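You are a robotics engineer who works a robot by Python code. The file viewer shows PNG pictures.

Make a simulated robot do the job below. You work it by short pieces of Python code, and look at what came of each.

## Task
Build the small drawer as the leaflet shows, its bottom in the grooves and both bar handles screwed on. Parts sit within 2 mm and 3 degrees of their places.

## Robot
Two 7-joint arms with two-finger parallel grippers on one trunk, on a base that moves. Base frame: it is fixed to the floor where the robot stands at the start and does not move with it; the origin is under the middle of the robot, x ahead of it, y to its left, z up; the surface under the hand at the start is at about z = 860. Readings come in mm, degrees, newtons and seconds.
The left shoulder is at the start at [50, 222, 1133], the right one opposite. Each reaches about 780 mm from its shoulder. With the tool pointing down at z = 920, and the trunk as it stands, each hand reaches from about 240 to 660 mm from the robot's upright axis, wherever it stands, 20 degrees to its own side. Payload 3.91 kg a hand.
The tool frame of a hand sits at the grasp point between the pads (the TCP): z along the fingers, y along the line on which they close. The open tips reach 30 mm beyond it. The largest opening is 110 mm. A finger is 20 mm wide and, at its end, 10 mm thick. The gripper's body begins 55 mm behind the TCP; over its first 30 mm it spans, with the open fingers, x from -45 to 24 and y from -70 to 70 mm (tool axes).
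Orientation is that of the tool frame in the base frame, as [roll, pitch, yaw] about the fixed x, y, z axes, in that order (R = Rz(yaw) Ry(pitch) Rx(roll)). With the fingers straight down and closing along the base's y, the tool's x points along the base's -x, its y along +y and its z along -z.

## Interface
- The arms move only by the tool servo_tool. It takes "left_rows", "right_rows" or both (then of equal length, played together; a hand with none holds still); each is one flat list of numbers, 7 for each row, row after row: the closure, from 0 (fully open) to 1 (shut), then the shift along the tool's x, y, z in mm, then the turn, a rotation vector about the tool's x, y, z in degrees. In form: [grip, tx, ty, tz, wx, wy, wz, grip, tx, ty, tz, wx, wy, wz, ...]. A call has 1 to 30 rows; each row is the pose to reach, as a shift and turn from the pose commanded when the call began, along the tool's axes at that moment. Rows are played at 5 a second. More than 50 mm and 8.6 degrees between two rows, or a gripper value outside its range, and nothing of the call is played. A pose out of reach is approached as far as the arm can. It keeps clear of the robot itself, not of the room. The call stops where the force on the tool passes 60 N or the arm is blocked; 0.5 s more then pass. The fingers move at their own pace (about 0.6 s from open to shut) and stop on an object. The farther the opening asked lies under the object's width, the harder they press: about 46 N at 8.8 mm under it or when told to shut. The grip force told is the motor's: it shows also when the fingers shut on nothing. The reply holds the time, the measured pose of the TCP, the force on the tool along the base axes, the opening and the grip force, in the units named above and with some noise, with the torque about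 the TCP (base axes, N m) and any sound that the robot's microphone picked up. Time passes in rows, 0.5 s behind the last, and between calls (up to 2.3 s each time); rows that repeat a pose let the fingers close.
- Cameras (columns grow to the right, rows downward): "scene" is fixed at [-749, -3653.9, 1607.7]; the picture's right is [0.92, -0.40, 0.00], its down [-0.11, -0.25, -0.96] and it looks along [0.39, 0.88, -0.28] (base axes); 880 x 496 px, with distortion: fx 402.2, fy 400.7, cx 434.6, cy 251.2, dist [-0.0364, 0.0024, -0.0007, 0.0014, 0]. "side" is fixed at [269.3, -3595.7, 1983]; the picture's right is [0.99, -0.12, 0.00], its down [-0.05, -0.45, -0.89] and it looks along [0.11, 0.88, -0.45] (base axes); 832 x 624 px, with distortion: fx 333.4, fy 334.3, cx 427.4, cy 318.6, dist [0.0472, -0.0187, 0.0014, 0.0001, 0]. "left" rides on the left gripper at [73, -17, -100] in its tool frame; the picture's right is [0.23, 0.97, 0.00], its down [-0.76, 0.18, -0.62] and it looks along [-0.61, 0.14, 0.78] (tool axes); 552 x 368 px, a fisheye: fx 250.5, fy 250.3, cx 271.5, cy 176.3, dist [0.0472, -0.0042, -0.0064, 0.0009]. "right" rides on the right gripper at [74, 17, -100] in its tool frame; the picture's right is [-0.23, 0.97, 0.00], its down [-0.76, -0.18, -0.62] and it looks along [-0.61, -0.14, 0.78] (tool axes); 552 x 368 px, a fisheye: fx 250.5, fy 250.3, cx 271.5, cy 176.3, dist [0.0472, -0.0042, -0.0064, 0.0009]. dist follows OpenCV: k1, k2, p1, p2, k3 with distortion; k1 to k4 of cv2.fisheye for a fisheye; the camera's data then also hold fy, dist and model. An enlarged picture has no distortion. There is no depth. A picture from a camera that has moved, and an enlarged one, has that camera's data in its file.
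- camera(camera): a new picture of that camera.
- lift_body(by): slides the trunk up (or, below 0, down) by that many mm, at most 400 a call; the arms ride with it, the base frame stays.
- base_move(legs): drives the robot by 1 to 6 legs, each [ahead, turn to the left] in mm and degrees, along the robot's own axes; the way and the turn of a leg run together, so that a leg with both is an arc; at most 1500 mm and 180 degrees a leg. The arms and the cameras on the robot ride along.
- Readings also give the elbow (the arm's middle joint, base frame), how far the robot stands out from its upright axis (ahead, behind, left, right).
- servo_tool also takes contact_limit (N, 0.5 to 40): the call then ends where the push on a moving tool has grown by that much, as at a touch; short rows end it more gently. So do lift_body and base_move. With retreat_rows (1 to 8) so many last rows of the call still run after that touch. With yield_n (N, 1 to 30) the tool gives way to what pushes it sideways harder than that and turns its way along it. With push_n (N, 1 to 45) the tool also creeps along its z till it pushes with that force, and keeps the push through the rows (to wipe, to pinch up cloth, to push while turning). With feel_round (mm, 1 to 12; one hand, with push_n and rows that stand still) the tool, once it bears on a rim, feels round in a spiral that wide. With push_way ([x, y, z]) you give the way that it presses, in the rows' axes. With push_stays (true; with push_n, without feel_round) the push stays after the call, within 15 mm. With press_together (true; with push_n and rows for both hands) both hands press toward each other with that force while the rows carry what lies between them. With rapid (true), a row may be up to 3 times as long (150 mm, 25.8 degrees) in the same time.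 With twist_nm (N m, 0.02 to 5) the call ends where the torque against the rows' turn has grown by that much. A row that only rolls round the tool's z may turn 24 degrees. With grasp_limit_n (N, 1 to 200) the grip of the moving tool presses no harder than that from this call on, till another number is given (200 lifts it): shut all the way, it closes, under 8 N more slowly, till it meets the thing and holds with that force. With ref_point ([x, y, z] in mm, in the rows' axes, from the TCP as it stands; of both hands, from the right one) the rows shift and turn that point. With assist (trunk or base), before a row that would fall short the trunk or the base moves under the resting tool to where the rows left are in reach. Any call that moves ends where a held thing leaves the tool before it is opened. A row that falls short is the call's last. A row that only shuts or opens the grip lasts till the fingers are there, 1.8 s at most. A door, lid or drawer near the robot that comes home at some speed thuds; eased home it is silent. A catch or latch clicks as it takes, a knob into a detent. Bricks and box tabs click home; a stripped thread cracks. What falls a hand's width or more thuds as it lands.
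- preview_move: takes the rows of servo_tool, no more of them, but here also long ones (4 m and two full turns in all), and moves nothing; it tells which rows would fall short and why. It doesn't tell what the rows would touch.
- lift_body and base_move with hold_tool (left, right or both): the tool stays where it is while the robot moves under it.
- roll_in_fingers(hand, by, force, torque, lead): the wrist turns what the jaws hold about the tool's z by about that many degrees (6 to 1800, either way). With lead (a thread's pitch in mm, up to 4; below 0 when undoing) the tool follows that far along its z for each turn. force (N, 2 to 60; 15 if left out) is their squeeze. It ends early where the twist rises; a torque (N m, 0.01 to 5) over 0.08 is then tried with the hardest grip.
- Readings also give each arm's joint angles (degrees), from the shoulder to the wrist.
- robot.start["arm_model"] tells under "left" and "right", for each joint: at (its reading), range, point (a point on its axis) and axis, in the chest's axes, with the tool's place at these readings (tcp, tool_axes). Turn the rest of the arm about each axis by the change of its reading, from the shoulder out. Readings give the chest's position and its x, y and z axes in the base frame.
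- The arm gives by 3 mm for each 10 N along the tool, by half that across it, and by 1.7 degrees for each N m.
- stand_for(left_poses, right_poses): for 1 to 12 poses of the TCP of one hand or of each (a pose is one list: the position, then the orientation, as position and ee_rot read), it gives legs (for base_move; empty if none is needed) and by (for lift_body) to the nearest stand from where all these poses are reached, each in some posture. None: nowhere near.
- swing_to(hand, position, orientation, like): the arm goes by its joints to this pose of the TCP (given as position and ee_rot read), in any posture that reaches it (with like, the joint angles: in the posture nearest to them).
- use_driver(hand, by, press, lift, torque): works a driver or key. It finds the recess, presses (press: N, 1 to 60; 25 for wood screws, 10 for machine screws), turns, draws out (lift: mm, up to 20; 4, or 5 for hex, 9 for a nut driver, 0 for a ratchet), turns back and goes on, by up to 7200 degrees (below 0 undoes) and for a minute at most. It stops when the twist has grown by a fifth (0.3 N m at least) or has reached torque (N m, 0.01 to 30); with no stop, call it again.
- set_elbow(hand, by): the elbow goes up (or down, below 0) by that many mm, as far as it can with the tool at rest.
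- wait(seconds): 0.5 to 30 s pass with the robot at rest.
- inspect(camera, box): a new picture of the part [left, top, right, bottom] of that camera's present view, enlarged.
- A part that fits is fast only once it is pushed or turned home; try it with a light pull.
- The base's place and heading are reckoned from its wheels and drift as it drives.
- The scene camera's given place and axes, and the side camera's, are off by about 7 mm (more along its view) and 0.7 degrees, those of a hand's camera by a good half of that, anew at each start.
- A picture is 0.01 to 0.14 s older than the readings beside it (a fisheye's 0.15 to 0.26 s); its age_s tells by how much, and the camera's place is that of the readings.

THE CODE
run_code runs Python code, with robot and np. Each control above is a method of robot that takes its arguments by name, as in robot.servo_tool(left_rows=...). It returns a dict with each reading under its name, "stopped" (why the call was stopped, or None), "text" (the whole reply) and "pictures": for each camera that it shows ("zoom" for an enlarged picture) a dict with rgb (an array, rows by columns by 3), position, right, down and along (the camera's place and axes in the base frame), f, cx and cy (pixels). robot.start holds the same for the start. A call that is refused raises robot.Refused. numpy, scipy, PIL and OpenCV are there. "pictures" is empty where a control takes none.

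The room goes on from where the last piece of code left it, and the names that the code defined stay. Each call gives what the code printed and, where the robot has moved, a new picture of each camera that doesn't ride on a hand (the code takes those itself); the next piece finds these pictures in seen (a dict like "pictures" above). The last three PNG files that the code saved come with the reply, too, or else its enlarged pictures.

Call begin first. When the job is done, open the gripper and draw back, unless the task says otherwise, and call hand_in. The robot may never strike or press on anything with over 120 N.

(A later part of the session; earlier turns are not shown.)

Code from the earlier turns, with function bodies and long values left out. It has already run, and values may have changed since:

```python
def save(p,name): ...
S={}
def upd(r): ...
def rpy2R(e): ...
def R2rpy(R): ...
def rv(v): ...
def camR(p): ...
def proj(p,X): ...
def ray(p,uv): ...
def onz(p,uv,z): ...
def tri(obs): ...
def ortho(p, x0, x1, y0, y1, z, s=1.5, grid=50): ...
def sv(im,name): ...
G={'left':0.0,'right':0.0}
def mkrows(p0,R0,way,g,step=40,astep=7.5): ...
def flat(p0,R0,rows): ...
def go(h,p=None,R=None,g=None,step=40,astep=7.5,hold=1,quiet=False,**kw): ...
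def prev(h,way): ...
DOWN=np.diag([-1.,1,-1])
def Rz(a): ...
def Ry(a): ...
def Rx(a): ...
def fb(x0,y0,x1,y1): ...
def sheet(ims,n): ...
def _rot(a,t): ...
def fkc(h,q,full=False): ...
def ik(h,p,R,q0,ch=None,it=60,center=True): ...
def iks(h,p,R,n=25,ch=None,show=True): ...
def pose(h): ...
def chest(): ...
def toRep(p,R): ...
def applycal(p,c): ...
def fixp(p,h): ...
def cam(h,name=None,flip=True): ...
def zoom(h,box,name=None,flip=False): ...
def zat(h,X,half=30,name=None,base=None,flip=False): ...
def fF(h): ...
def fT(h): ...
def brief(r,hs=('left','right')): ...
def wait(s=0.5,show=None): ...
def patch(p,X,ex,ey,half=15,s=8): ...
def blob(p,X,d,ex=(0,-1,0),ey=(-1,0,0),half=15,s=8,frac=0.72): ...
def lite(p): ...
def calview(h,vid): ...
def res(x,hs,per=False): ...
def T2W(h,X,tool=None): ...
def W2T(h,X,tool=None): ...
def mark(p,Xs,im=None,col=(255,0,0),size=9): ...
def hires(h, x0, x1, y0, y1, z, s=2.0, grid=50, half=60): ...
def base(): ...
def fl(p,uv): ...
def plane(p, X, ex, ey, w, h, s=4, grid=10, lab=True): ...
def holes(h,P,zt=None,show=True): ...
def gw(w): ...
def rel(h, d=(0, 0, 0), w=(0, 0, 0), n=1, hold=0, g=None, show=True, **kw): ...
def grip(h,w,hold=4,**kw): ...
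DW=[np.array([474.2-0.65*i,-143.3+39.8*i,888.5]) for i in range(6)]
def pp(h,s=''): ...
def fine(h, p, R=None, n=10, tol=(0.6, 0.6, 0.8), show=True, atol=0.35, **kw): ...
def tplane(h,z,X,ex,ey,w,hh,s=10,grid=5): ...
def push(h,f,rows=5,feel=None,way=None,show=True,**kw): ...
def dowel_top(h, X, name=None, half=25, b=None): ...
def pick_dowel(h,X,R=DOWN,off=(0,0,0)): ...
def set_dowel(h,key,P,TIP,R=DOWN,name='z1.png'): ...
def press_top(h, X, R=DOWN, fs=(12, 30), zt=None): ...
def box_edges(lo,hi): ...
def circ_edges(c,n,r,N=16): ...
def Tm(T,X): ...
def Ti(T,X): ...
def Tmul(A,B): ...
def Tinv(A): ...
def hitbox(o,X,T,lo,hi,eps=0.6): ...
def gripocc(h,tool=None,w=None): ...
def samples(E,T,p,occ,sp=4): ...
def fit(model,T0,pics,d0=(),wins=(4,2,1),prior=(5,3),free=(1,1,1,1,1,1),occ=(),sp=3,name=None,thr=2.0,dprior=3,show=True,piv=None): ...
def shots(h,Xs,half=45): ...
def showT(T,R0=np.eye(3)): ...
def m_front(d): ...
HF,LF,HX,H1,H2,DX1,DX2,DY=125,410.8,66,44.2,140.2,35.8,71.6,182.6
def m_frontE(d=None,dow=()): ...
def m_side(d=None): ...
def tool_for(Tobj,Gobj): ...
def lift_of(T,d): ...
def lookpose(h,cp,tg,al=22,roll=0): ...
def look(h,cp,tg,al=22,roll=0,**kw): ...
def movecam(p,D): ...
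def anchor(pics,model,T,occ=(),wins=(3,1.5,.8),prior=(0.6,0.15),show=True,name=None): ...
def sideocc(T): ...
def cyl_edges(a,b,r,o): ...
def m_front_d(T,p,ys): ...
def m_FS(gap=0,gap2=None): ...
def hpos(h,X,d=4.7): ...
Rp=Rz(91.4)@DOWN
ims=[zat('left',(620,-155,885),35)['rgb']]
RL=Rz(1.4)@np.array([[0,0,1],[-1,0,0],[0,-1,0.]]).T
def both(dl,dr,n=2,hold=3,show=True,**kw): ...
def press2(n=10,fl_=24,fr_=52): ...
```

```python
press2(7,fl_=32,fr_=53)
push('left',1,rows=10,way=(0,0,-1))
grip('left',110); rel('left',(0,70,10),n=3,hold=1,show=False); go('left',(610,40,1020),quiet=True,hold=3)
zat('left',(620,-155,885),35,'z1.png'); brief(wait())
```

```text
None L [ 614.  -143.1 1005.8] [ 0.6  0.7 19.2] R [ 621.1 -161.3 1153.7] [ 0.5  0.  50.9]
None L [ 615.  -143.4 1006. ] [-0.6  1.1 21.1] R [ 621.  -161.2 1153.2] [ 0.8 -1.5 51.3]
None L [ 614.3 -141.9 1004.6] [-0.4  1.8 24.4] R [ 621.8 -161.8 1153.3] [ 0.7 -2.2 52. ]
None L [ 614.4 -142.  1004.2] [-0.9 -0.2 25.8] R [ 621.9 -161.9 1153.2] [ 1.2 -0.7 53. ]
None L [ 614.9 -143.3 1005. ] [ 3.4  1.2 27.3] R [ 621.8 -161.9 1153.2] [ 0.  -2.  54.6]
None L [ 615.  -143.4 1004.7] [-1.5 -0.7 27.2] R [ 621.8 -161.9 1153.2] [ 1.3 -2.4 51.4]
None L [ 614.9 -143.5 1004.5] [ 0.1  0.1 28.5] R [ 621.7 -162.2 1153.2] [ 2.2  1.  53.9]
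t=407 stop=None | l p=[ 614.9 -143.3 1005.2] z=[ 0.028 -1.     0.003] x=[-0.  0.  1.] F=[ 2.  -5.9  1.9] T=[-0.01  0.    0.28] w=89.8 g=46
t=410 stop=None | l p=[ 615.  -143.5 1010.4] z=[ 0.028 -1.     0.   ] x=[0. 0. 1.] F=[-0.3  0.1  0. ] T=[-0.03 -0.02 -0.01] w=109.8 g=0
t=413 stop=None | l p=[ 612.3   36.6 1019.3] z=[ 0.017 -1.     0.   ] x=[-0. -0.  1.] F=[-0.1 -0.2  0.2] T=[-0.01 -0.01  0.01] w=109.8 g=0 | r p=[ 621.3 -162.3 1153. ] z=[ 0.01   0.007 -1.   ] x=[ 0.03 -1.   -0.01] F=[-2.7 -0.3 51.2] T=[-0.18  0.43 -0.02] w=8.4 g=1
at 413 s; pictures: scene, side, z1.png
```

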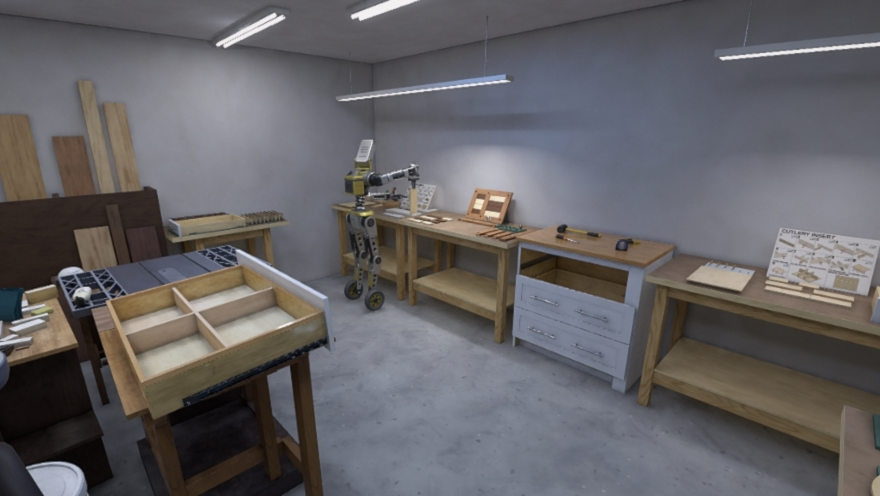

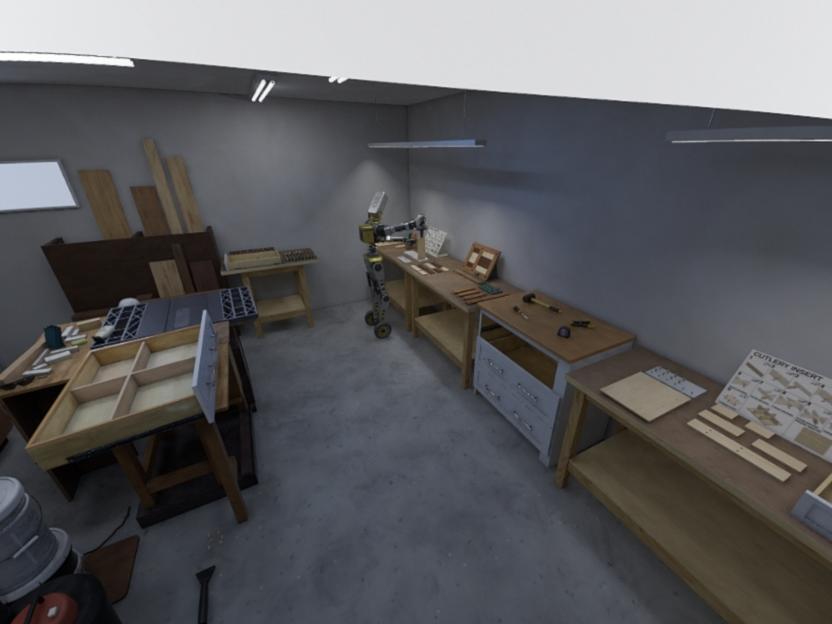

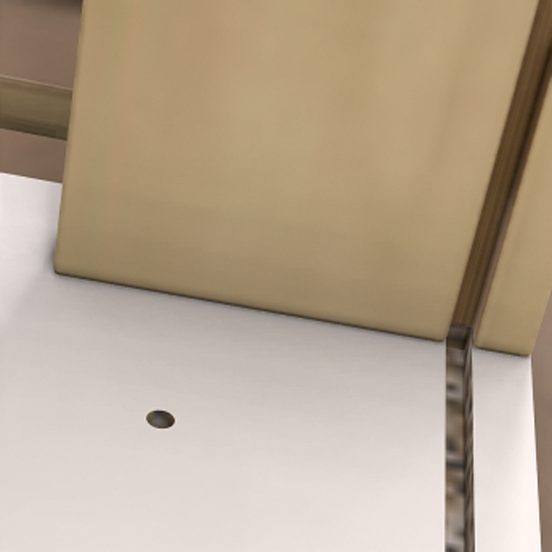

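```python
rel('right',(0,0,30),n=6,hold=1); go('right',(600,-200,1230),quiet=True); go('right',(450,-330,1200),DOWN,quiet=True)
go('left',(560,120,1060),quiet=True); go('left',(560,180,1040),DOWN,g=gw(26),quiet=True); go('left',(600,185,965),DOWN,hold=3); print(S['left_joint angles'])
TF=(np.array([566,18,876.6]),Rz(1.6))
PFL={k:Tm(TF,v) for k,v in {'D1':(DX2,DY,0),'D2':(DX1,DY,0),'H1':(HX,H2,0),'H2':(HX,H1,0)}.items()}
PFL.update(holes('left',PFL))
go('left',DW[5]+[0,0,55],DOWN,hold=3)
b=cam('left'); sv(np.hstack([dowel_top('left',DW[i],b=b) for i in (5,4)]),'z1.png')
```

```text
t=415 stop=None | r p=[ 623.8 -164.4 1151.3] z=[-0.004  0.003 -1.   ] x=[ 0.03 -1.   -0.  ] F=[-0.8  1.3  1.2] T=[ 0.07  0.03 -0.01] w=8.0 g=0
t=427 stop=None | l p=[597.6 185.1 966.1] z=[ 0.003  0.002 -1.   ] x=[-1.  0. -0.] F=[0.1 0.3 0.1] T=[ 0.01  0.03 -0.01] w=26.0 g=0
[64.5, 37.5, -69.6, 91.3, 69.9, -94.2, 49.0]
{'D1': ([632.08, 202.37], [-0.39, -0.16]), 'D2': ([595.96, 201.31], [-0.73, -0.21]), 'H2': ([630.21, 62.94], [-0.53, -1.09])}
t=428 stop=None | l p=[472.   54.1 944.4] z=[-0.002 -0.005 -1.   ] x=[-1. -0.  0.] F=[-0.5 -0.  -1. ] T=[0.03 0.02 0.  ] w=26.0 g=0
at 428 s; pictures: scene, side, z1.png
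```

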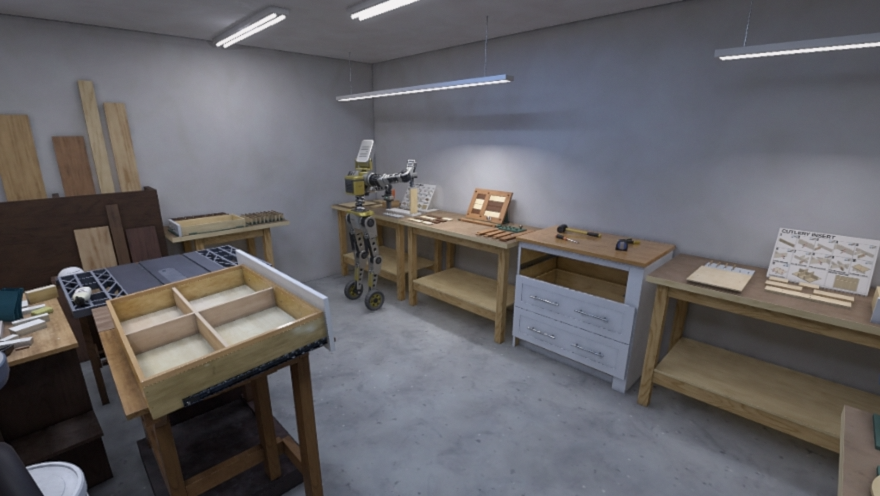

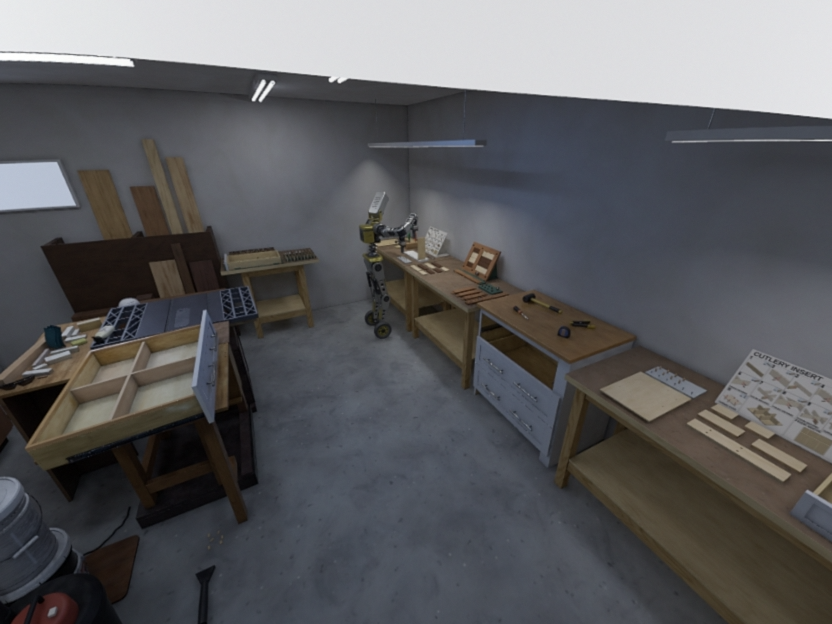

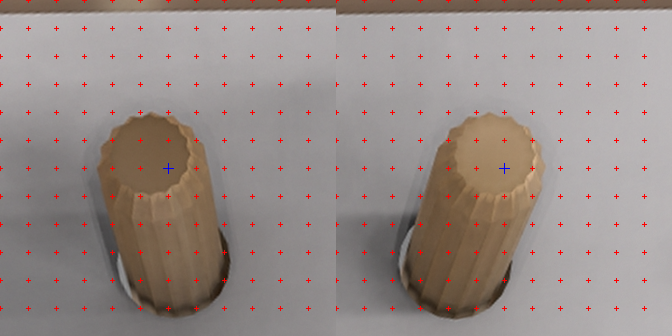

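```python
pick_dowel('left',DW[5]+[0.8,1.0,0])
z=zat('left',T2W('left',(0,0,36)),40); sv(tplane('left',z,(0,0,35),(0,-1,0),(0,0,1),40,60,10),'z2.png')
X=set_dowel('left','D1',PFL,np.array([0,0,49.5]))
```

```text
t=434 stop=None | l p=[471.7  57.8 958.7] z=[-0.002 -0.005 -1.   ] x=[-1. -0.  0.] F=[ 1.1 -0.6 -0.1] T=[-0.04 -0.01  0.01] w=6.1 g=46
{'D1': ([631.89, 202.22], [-0.19, -0.15])}
tries 1 t=438 stop=None | l p=[631.7 202.1 929.4] z=[ 0.002  0.002 -1.   ] x=[-1.  0. -0.] F=[-1.  -0.7 -0.2] T=[ 0.04  0.01 -0.02] w=6.1 g=46
t=455 stop=None | l p=[632.1 200.3 917.7] z=[ 0.003  0.002 -1.   ] x=[-1.  0. -0.] F=[-0.7  2.3  8.1] T=[ 0.07  0.06 -0.09] w=6.1 g=46
   the left tool went since the first touch: [0.5, -0.2, -3.1]
at 455 s; pictures: scene, side, z2.png, z1.png
```

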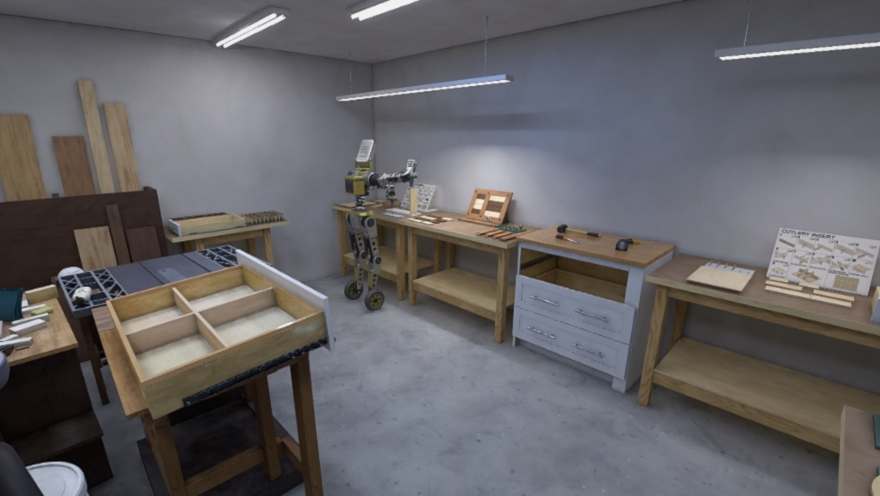

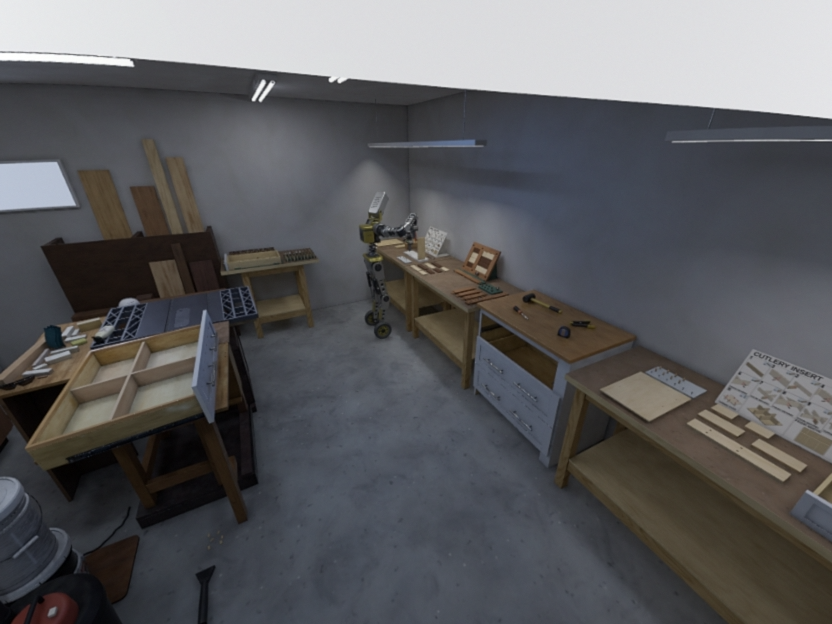

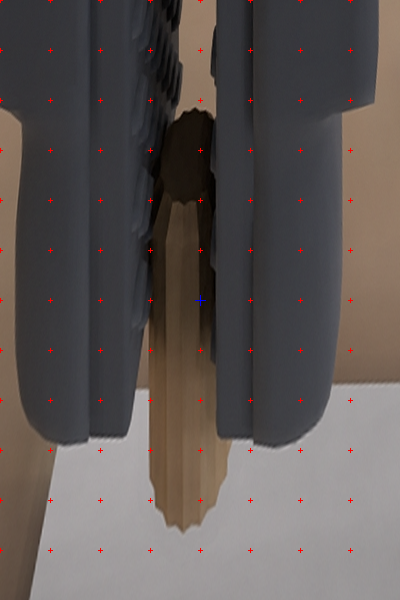

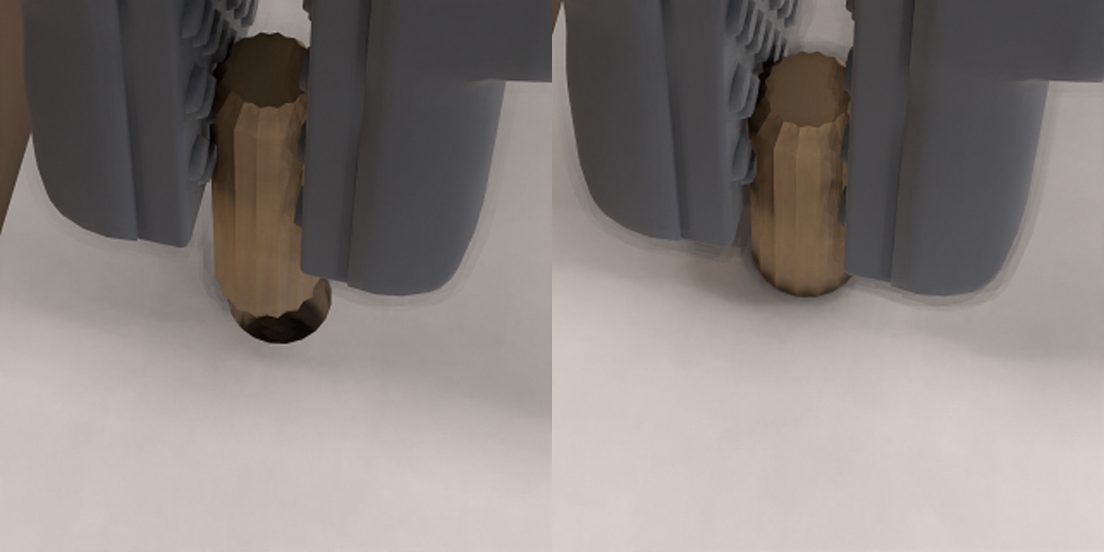

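```python
def unload(h,way=None): return push(h,1,rows=8,way=way,show=False)
def set_dowel(h,key,P,TIP,R=DOWN,name='z1.png'):
    go(h,P[key]-R@TIP+[0,0,25],R,quiet=True); wait()
    o=holes(h,{key:P[key]}); X=o[key]
    fine(h,X-R@TIP+[0,0,2.5],R,tol=(0.6,0.6,1.2))
    a=zat(h,T2W(h,(0,0,45)),30)['rgb'][::-1,::-1]
    r=push(h,8,rows=10)
    if T2W(h,TIP)[2]>X[2]-3.5: r=push(h,12,feel=3)
    else: push(h,13,rows=6)
    b=zat(h,T2W(h,(0,0,45)),30)['rgb'][::-1,::-1]; sv(np.hstack([a,b]),name)
    return X
def press_top(h,X,R=DOWN,fs=(12,30),zt=None):
    go(h,X+[0,0,32+14],R,g=1.0,hold=4,quiet=True)
    fine(h,X+[0,0,32+7],R,tol=(1.2,1.2,2),show=False)
    rel(h,(0,0,-16),n=7,contact_limit=3,show=False)
    for f in fs: push(h,f,rows=8)
    unload(h); rel(h,(0,0,35),n=2,hold=1,show=False)
unload('left'); Xd=T2W('left',(0,1.1,20)); grip('left',26,show=False); rel('left',(0,0,35),n=2,hold=1)
press_top('left',np.array([Xd[0],Xd[1]-1.1,898]),fs=(12,25,35))
pick_dowel('left',DW[4]+[0.8,1.0,0],off=(0,1.1,0))
X=set_dowel('left','D2',PFL,np.array([0,1.1,49.5]))
```

```text
t=459 stop=None | l p=[632.2 201.5 952.9] z=[ 0.004  0.003 -1.   ] x=[-1.    0.02 -0.  ] F=[-0.2  0.2 -0.3] T=[-0.02  0.02 -0.01] w=26.0 g=0
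t=463 stop=stopped in row 5 (left hand): the force on the tool changed by as much as was asked; the commanded pose now lies on the row's line, as far along as the tool got | l p=[632.1 199.6 929.6] z=[-0.002  0.    -1.   ] x=[-1.  0.  0.] F=[-0.2 -0.7  0. ] T=[-0.03  0.01 -0.02] w=0.1 g=34
   stopped in row 5 (left hand): the force on the tool changed by as much as was asked; the commanded pose now lies on the row's line, as far along as the tool got
t=465 stop=None | l p=[632.7 200.9 929.3] z=[ 0.002  0.    -1.   ] x=[-1. -0. -0.] F=[-1.2  1.8 11.3] T=[0.07 0.05 0.01] w=0.1 g=34
t=467 stop=None | l p=[632.  200.5 924.2] z=[ 0.003  0.    -1.   ] x=[-1. -0. -0.] F=[-3.7  2.9 25.8] T=[0.11 0.22 0.02] w=0.1 g=34
t=469 stop=None | l p=[632.  200.4 924.1] z=[ 0.003  0.    -1.   ] x=[-1. -0. -0.] F=[-6.6  4.7 35.2] T=[0.2  0.33 0.02] w=0.1 g=34
t=478 stop=None | l p=[470.4  16.2 957. ] z=[-0.     0.002 -1.   ] x=[-1. -0.  0.] F=[-1.3  0.6 -0.6] T=[0.   0.03 0.01] w=6.4 g=45
{'D2': ([591.87, 199.92], [-4.09, -1.39])}
tries 2 t=483 stop=None | l p=[591.9 198.8 927.9] z=[-0.002 -0.003 -1.   ] x=[-1.  0.  0.] F=[-0.9  0.4 -0.5] T=[ 0.03 -0.01 -0.03] w=6.4 g=46
t=485 stop=None | l p=[592.7 199.2 914.6] z=[-0.002 -0.002 -1.   ] x=[-1.  0.  0.] F=[-3.2  1.1  6.2] T=[ 0.06  0.12 -0.02] w=6.4 g=46
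t=486 stop=None | l p=[592.1 198.9 912.2] z=[-0.    -0.002 -1.   ] x=[-1.  0.  0.] F=[-1.2  1.7 11.6] T=[0.06 0.11 0.01] w=6.4 g=46
at 486 s; pictures: scene, side, z1.png
```

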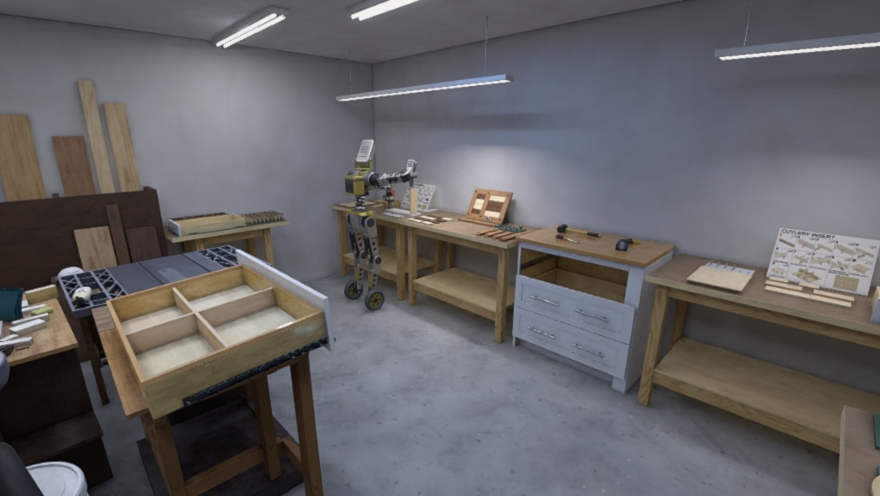

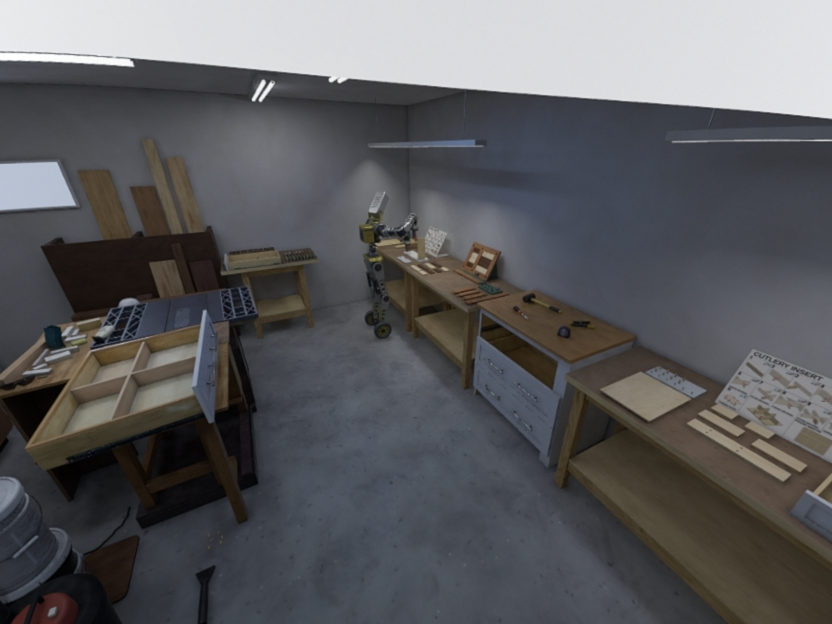

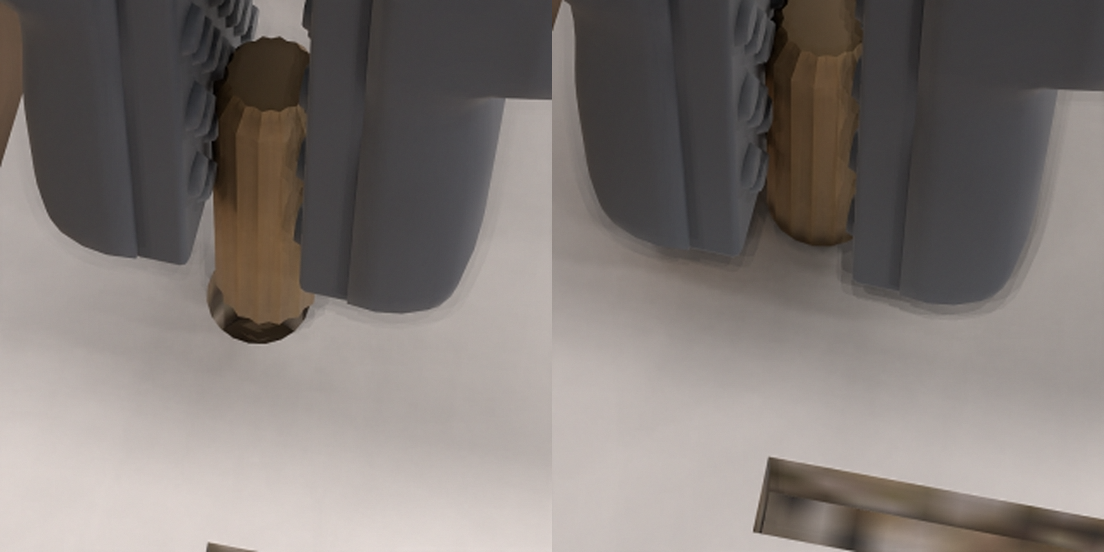

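```python
unload('left'); Xd=T2W('left',(0,1.1,20)); grip('left',26,show=False); rel('left',(0,0,35),n=2,hold=1,show=False)
press_top('left',np.array([Xd[0],Xd[1]-1.1,898]),fs=(12,25,35))
go('left',(590,150,960),Rz(60)@Ry(-15)@DOWN,g=gw(80),quiet=True,hold=3)
zat('left',(610,200,885),45,'z1.png',flip=True)
sc=cam('scene'); sd=cam('side')
print('corner',tri([(sc,(372,64)),(sd,(409,105))]))
print('left wall foot',onz(sc,(310,285),0),onz(sd,(335,307),0))
Z=zoom('side',[330,200,450,350],'z2.png')
print(robot.stand_for(left_poses=[sum(toRep((889,740,892),Rz(90)@DOWN),[])])['text'])
print(robot.stand_for(left_poses=[sum(toRep((820,740,892),Rz(90)@DOWN),[])])['text'])
```

```text
t=494 stop=stopped in row 4 (left hand): the force on the tool changed by as much as was asked; the commanded pose now lies on the row's line, as far along as the tool got | l p=[594.1 199.4 930.9] z=[ 0.003  0.003 -1.   ] x=[-1. -0. -0.] F=[0.8 1.1 0. ] T=[-0.03 -0.02 -0.02] w=0.1 g=35
   stopped in row 4 (left hand): the force on the tool changed by as much as was asked; the commanded pose now lies on the row's line, as far along as the tool got
t=495 stop=None | l p=[594.5 199.  929.8] z=[ 0.009  0.002 -1.   ] x=[-1.   -0.   -0.01] F=[ 2.3  0.5 13.7] T=[0.01 0.08 0.02] w=0.1 g=34
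t=497 stop=None | l p=[595.5 200.2 926.6] z=[ 0.007  0.004 -1.   ] x=[-1.   -0.   -0.01] F=[-2.8  1.1 24.1] T=[ 0.05  0.25 -0.03] w=0.1 g=35
t=499 stop=None | l p=[595.8 199.8 926.5] z=[ 0.01   0.004 -1.   ] x=[-1.   -0.   -0.01] F=[-4.1  2.5 35.4] T=[0.07 0.35 0.  ] w=0.1 g=34
corner (array([1052.34, 1031.23, 2437.6 ]), [0.26, 0.26])
left wall foot [-49.32 838.13   0.  ] [-206.33  911.09    0.  ]
legs: None
by: None
legs: None
by: None
at 504 s; pictures: scene, side, z1.png, z2.png
```

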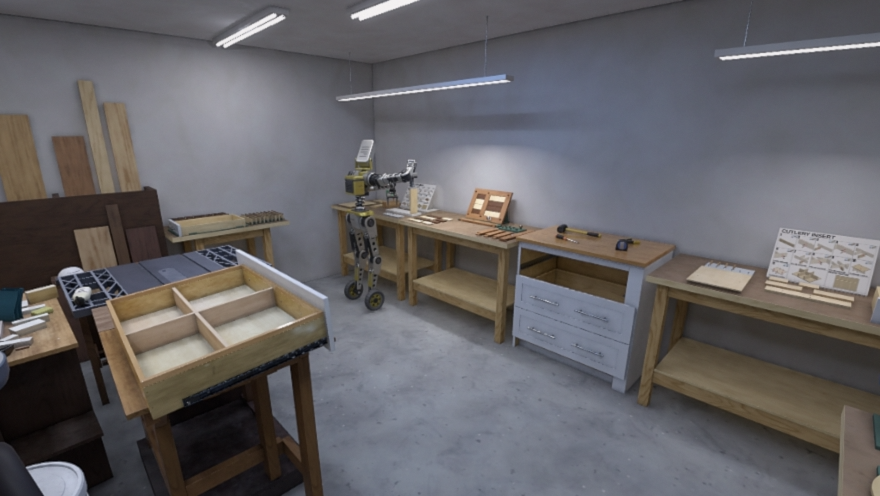

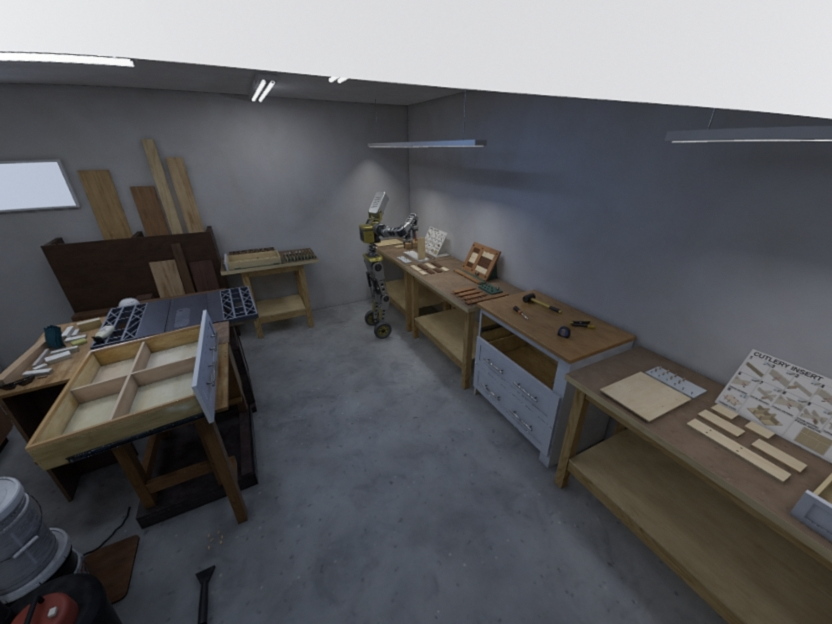

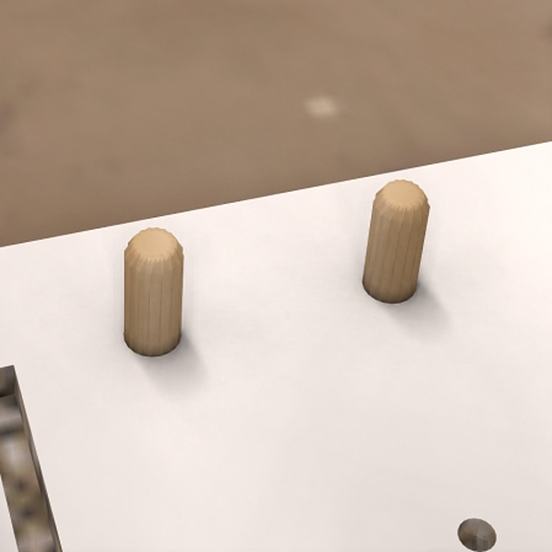

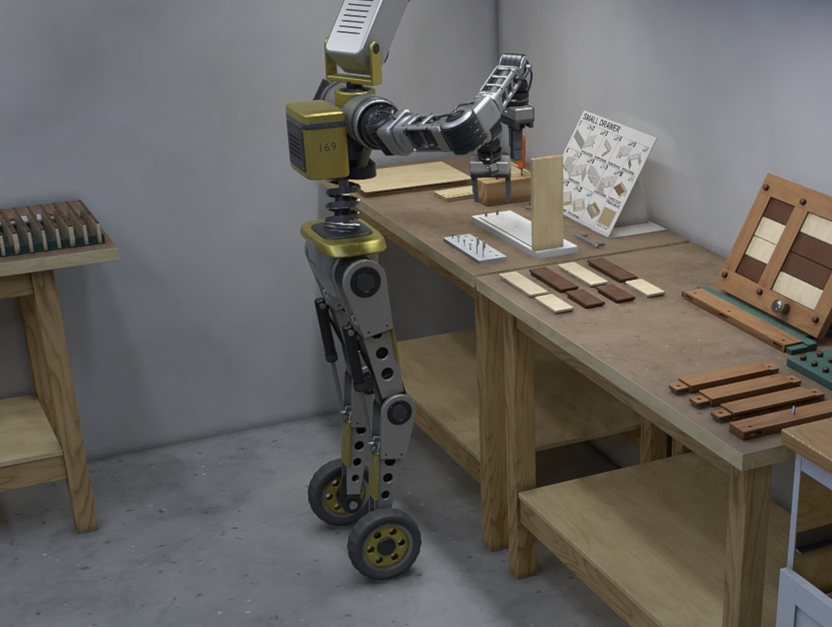

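```python
def onplane(p,uv,X,n):
    o,d=ray(p,uv); n=np.array(n,float); return o+d*((np.array(X,float)-o)@n)/(d@n)
print('wall',onz(Z,(200,438),0),onz(Z,(310,417),0),onz(Z,(100,459),0))
Zs=zoom('scene',[310,150,470,330],'z1.png')
for n,uv in [('wheel c',(386,547)),('wheel front',(421,543)),('knee c',(398,411)),('knee front',(417,408)),('hip c',(365,281)),('hip front',(388,281)),('pelvis',(385,243))]:
    print(n,[onplane(Z,uv,(0,v,0),(0,1,0)).round(0) for v in(-240,-170)])
print('leg foot',onz(Z,(483,545),0),onz(Z,(490,551),0),onz(Z,(508,547),0),onz(Z,(517,577),0))
print('edge',onz(Z,(476,275),860),onz(Z,(742,456),860), 'shelf',onplane(Z,(519,492),(400,0,0),(1,0,0)),onplane(Z,(519,520),(400,0,0),(1,0,0)))
for u in (700,740,780): print(u,robot.stand_for(left_poses=[sum(toRep((u,600,892),Rz(90)@DOWN),[])])['text'].replace('\n',' '))
print(robot.stand_for(left_poses=[sum(toRep((935,740,890),Ry(-45)@DOWN),[])])['text'])
```

```text
wall [-143.9   959.74   -0.  ] [242.28 961.61   0.  ] [-476.83  943.12    0.  ]
wheel c [array([  90., -240.,  113.]), array([ 113., -170.,   73.])]
wheel front [array([ 192., -240.,  100.]), array([ 217., -170.,   60.])]
knee c [array([ 149., -240.,  508.]), array([ 173., -170.,  476.])]
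knee front [array([ 202., -240.,  506.]), array([ 227., -170.,  474.])]
hip c [array([  83., -240.,  873.]), array([ 106., -170.,  849.])]
hip front [array([ 143., -240.,  864.]), array([ 167., -170.,  840.])]
pelvis [array([ 142., -240.,  963.]), array([ 166., -170.,  941.])]
leg foot [ 410.99 -160.83    0.  ] [ 414.66 -202.83    0.  ] [ 470.98 -204.73    0.  ] [ 421.6  -373.28    0.  ]
edge [ 364.92 -283.29  860.  ] [  378.62 -1500.72   860.  ] shelf [ 400.   -445.32  303.9 ] [ 400.   -441.82  218.17]
700 legs: [[0.0, -78.7], [-382.4, 0.0], [0.0, 18.7]] by: -100.0
740 legs: [[0.0, -80.5], [-456.2, 0.0], [0.0, 20.5]] by: -100.0
780 legs: [[0.0, -80.5], [-456.2, 0.0], [0.0, 20.5]] by: -100.0
legs: [[0.0, -82.9], [-604.7, 0.0], [0.0, 22.9]]
by: -200.0
at 504 s; pictures: scene, side, z1.png
```

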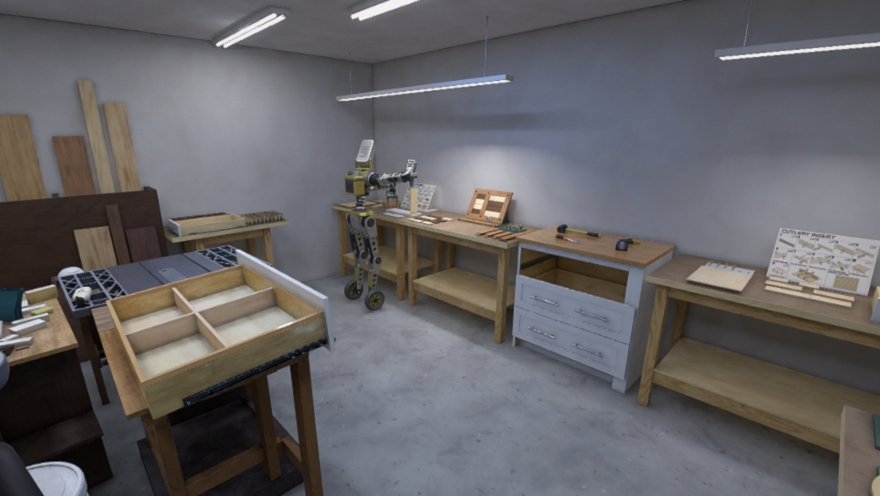

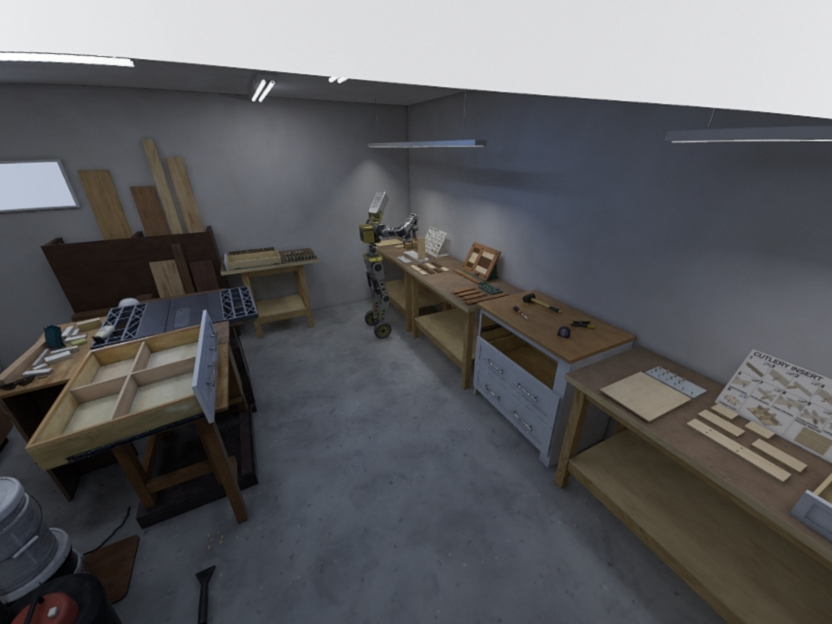

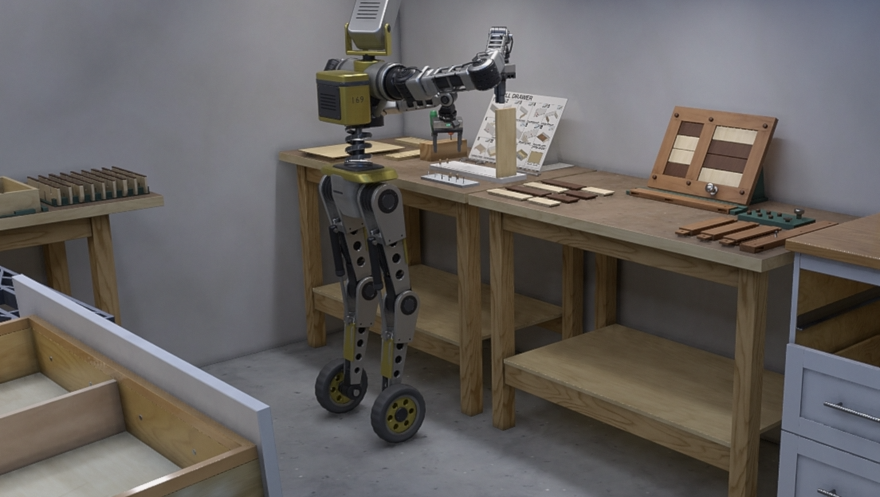

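```python
go('left',(560,150,1100),DOWN,g=0,quiet=True)
go('left',(560,130,1230),Ry(-25)@DOWN,quiet=True)
go('right',(540,-250,1240),Ry(-25)@DOWN,g=0,quiet=True)
print(S['stands out'],S['left_elbow'],S['right_elbow'],S['left_joint angles'],S['right_joint angles'])
def drive(legs,**kw):
    r=upd(robot.base_move(legs=[[float(a),float(b)] for a,b in legs],**kw)); brief(r); print('base',base(),'out',S['stands out']); return r
drive([[-120,0]]); drive([[0,-90]])
```

```text
[462.0, 293.0, 454.0, 539.0] [249.6, 506.0, 1301.5] [444.7, -342.5, 1328.4] [102.6, 37.6, -72.6, 111.7, 84.4, -102.5, 72.1] [124.7, 62.1, -94.5, 117.4, 95.8, -91.7, 55.4]
t=511 stop=None | l p=[ 439.2  128.3 1231.3] z=[ 0.424 -0.    -0.906] x=[-0.91 -0.   -0.42] F=[ 0.  -0.2 -0.8] T=[-0.01 -0.05 -0.02] w=110.1 g=0 | r p=[ 420.3 -250.2 1244.3] z=[ 0.424 -0.001 -0.906] x=[-0.91 -0.   -0.42] F=[-0.2 -0.5 -0.8] T=[ 0.01  0.02 -0.01] w=109.8 g=0
base [-0.73 -3.46  0.5 ] out [462.0, 293.0, 454.0, 539.0]
t=515 stop=None | l p=[ 118.4 -443.1 1229.5] z=[-0.008 -0.421 -0.907] x=[ 0.01  0.91 -0.42] F=[ 0.9  1.  -0.1] T=[ 0.01  0.02 -0.01] w=110.1 g=0 | r p=[-259.7 -415.5 1243.5] z=[-0.012 -0.424 -0.906] x=[ 0.02  0.91 -0.42] F=[-0.1 -0.2  0.2] T=[ 0.03 -0.04 -0.01] w=109.8 g=0
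base [ -3.57  -1.04 -91.1 ] out [462.0, 293.0, 454.0, 539.0]
at 515 s; pictures: scene, side
```

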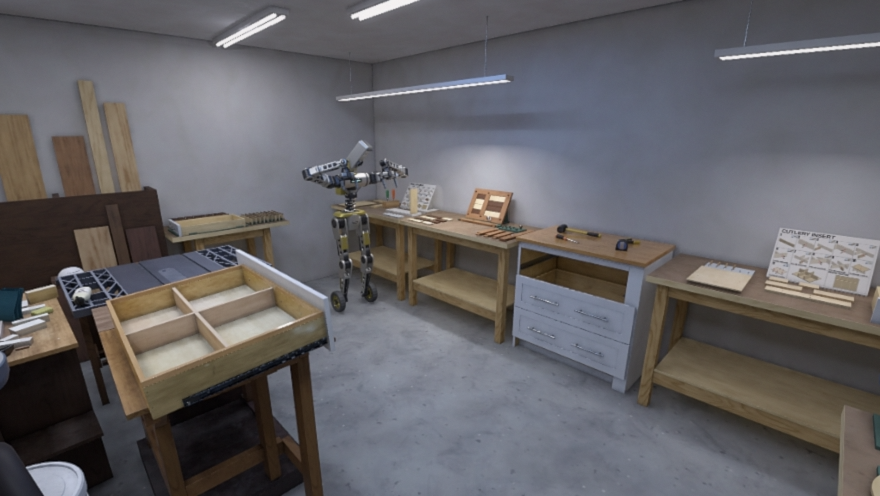

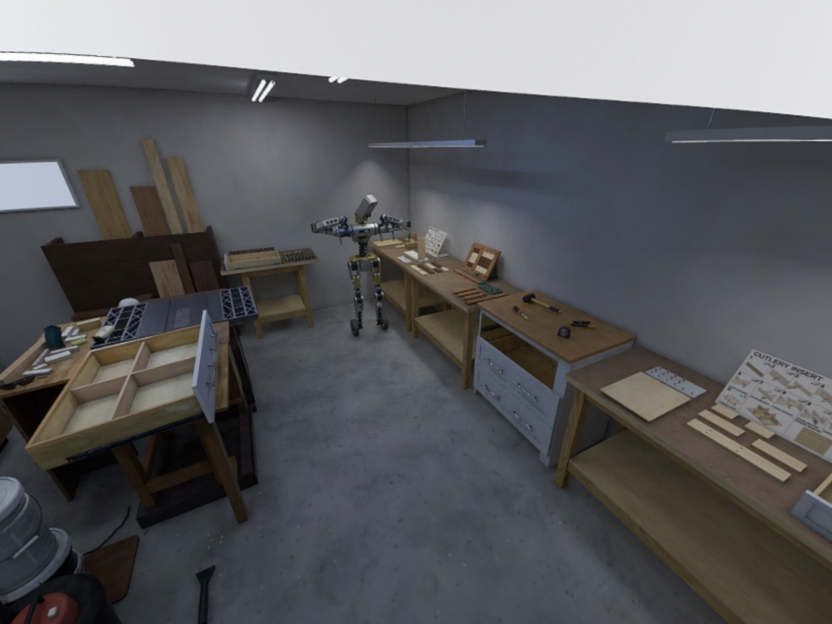

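```python
drive([[-480,0]]); b=base(); drive([[0,-15-b[2]]]); drive([[150,0]])
go('left',(700,650,1120),Ry(-20)@DOWN,quiet=True,hold=3); print(S['left_elbow'],S['stands out'])
sv(hires('left',700,1060,540,1020,874.5,2.2,grid=20,half=60),'o1.png')
zoom('side',[330,200,450,350],'z2.png');
```

```text
t=518 stop=None | l p=[ 127.2   37.7 1230.1] z=[-0.008 -0.423 -0.906] x=[ 0.01  0.91 -0.42] F=[-0.6  0.6 -0.7] T=[-0.05 -0.01  0.01] w=110.1 g=0 | r p=[-251.4   64.9 1243.8] z=[-0.01  -0.424 -0.906] x=[ 0.02  0.91 -0.42] F=[0.7 0.9 0.3] T=[-0.02 -0.03  0.01] w=109.8 g=0
base [ 14.37 479.5  -90.9 ] out [462.0, 293.0, 454.0, 539.0]
t=522 stop=None | l p=[ 465.7  505.6 1229.7] z=[ 0.412 -0.095 -0.906] x=[-0.88  0.2  -0.42] F=[-0.   0.8  0.6] T=[-0.   -0.01 -0.02] w=110.1 g=0 | r p=[ 360.7  141.8 1242.7] z=[ 0.411 -0.097 -0.906] x=[-0.88  0.2  -0.42] F=[ 1.   0.4 -0.4] T=[ 0.01 -0.04 -0.01] w=109.8 g=0
base [ 10.06 478.2  -13.3 ] out [462.0, 293.0, 454.0, 539.0]
t=527 stop=stopped in leg 1: the robot was blocked (the scanner: something stands in the base's way); the commanded pose is now the measured one | l p=[ 569.3  482.7 1229.6] z=[ 0.412 -0.095 -0.906] x=[-0.88  0.2  -0.42] F=[ 0.8  0.4 -0.1] T=[0.   0.01 0.02] w=110.1 g=0 | r p=[ 463.9  118.7 1243. ] z=[ 0.412 -0.096 -0.906] x=[-0.88  0.2  -0.42] F=[-0.6  0.7  0.2] T=[ 0.01 -0.04  0.02] w=109.8 g=0
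   stops so far: 1 / stopped in leg 1: the robot was blocked (the scanner: something stands in the base's way); the commanded pose is now the measured one
base [107.88 455.15 -12.8 ] out [462.0, 293.0, 454.0, 539.0]
[119.2, 951.1, 1243.3] [562.0, 293.0, 527.0, 539.0]
at 530 s; pictures: scene, side, o1.png, z2.png
```

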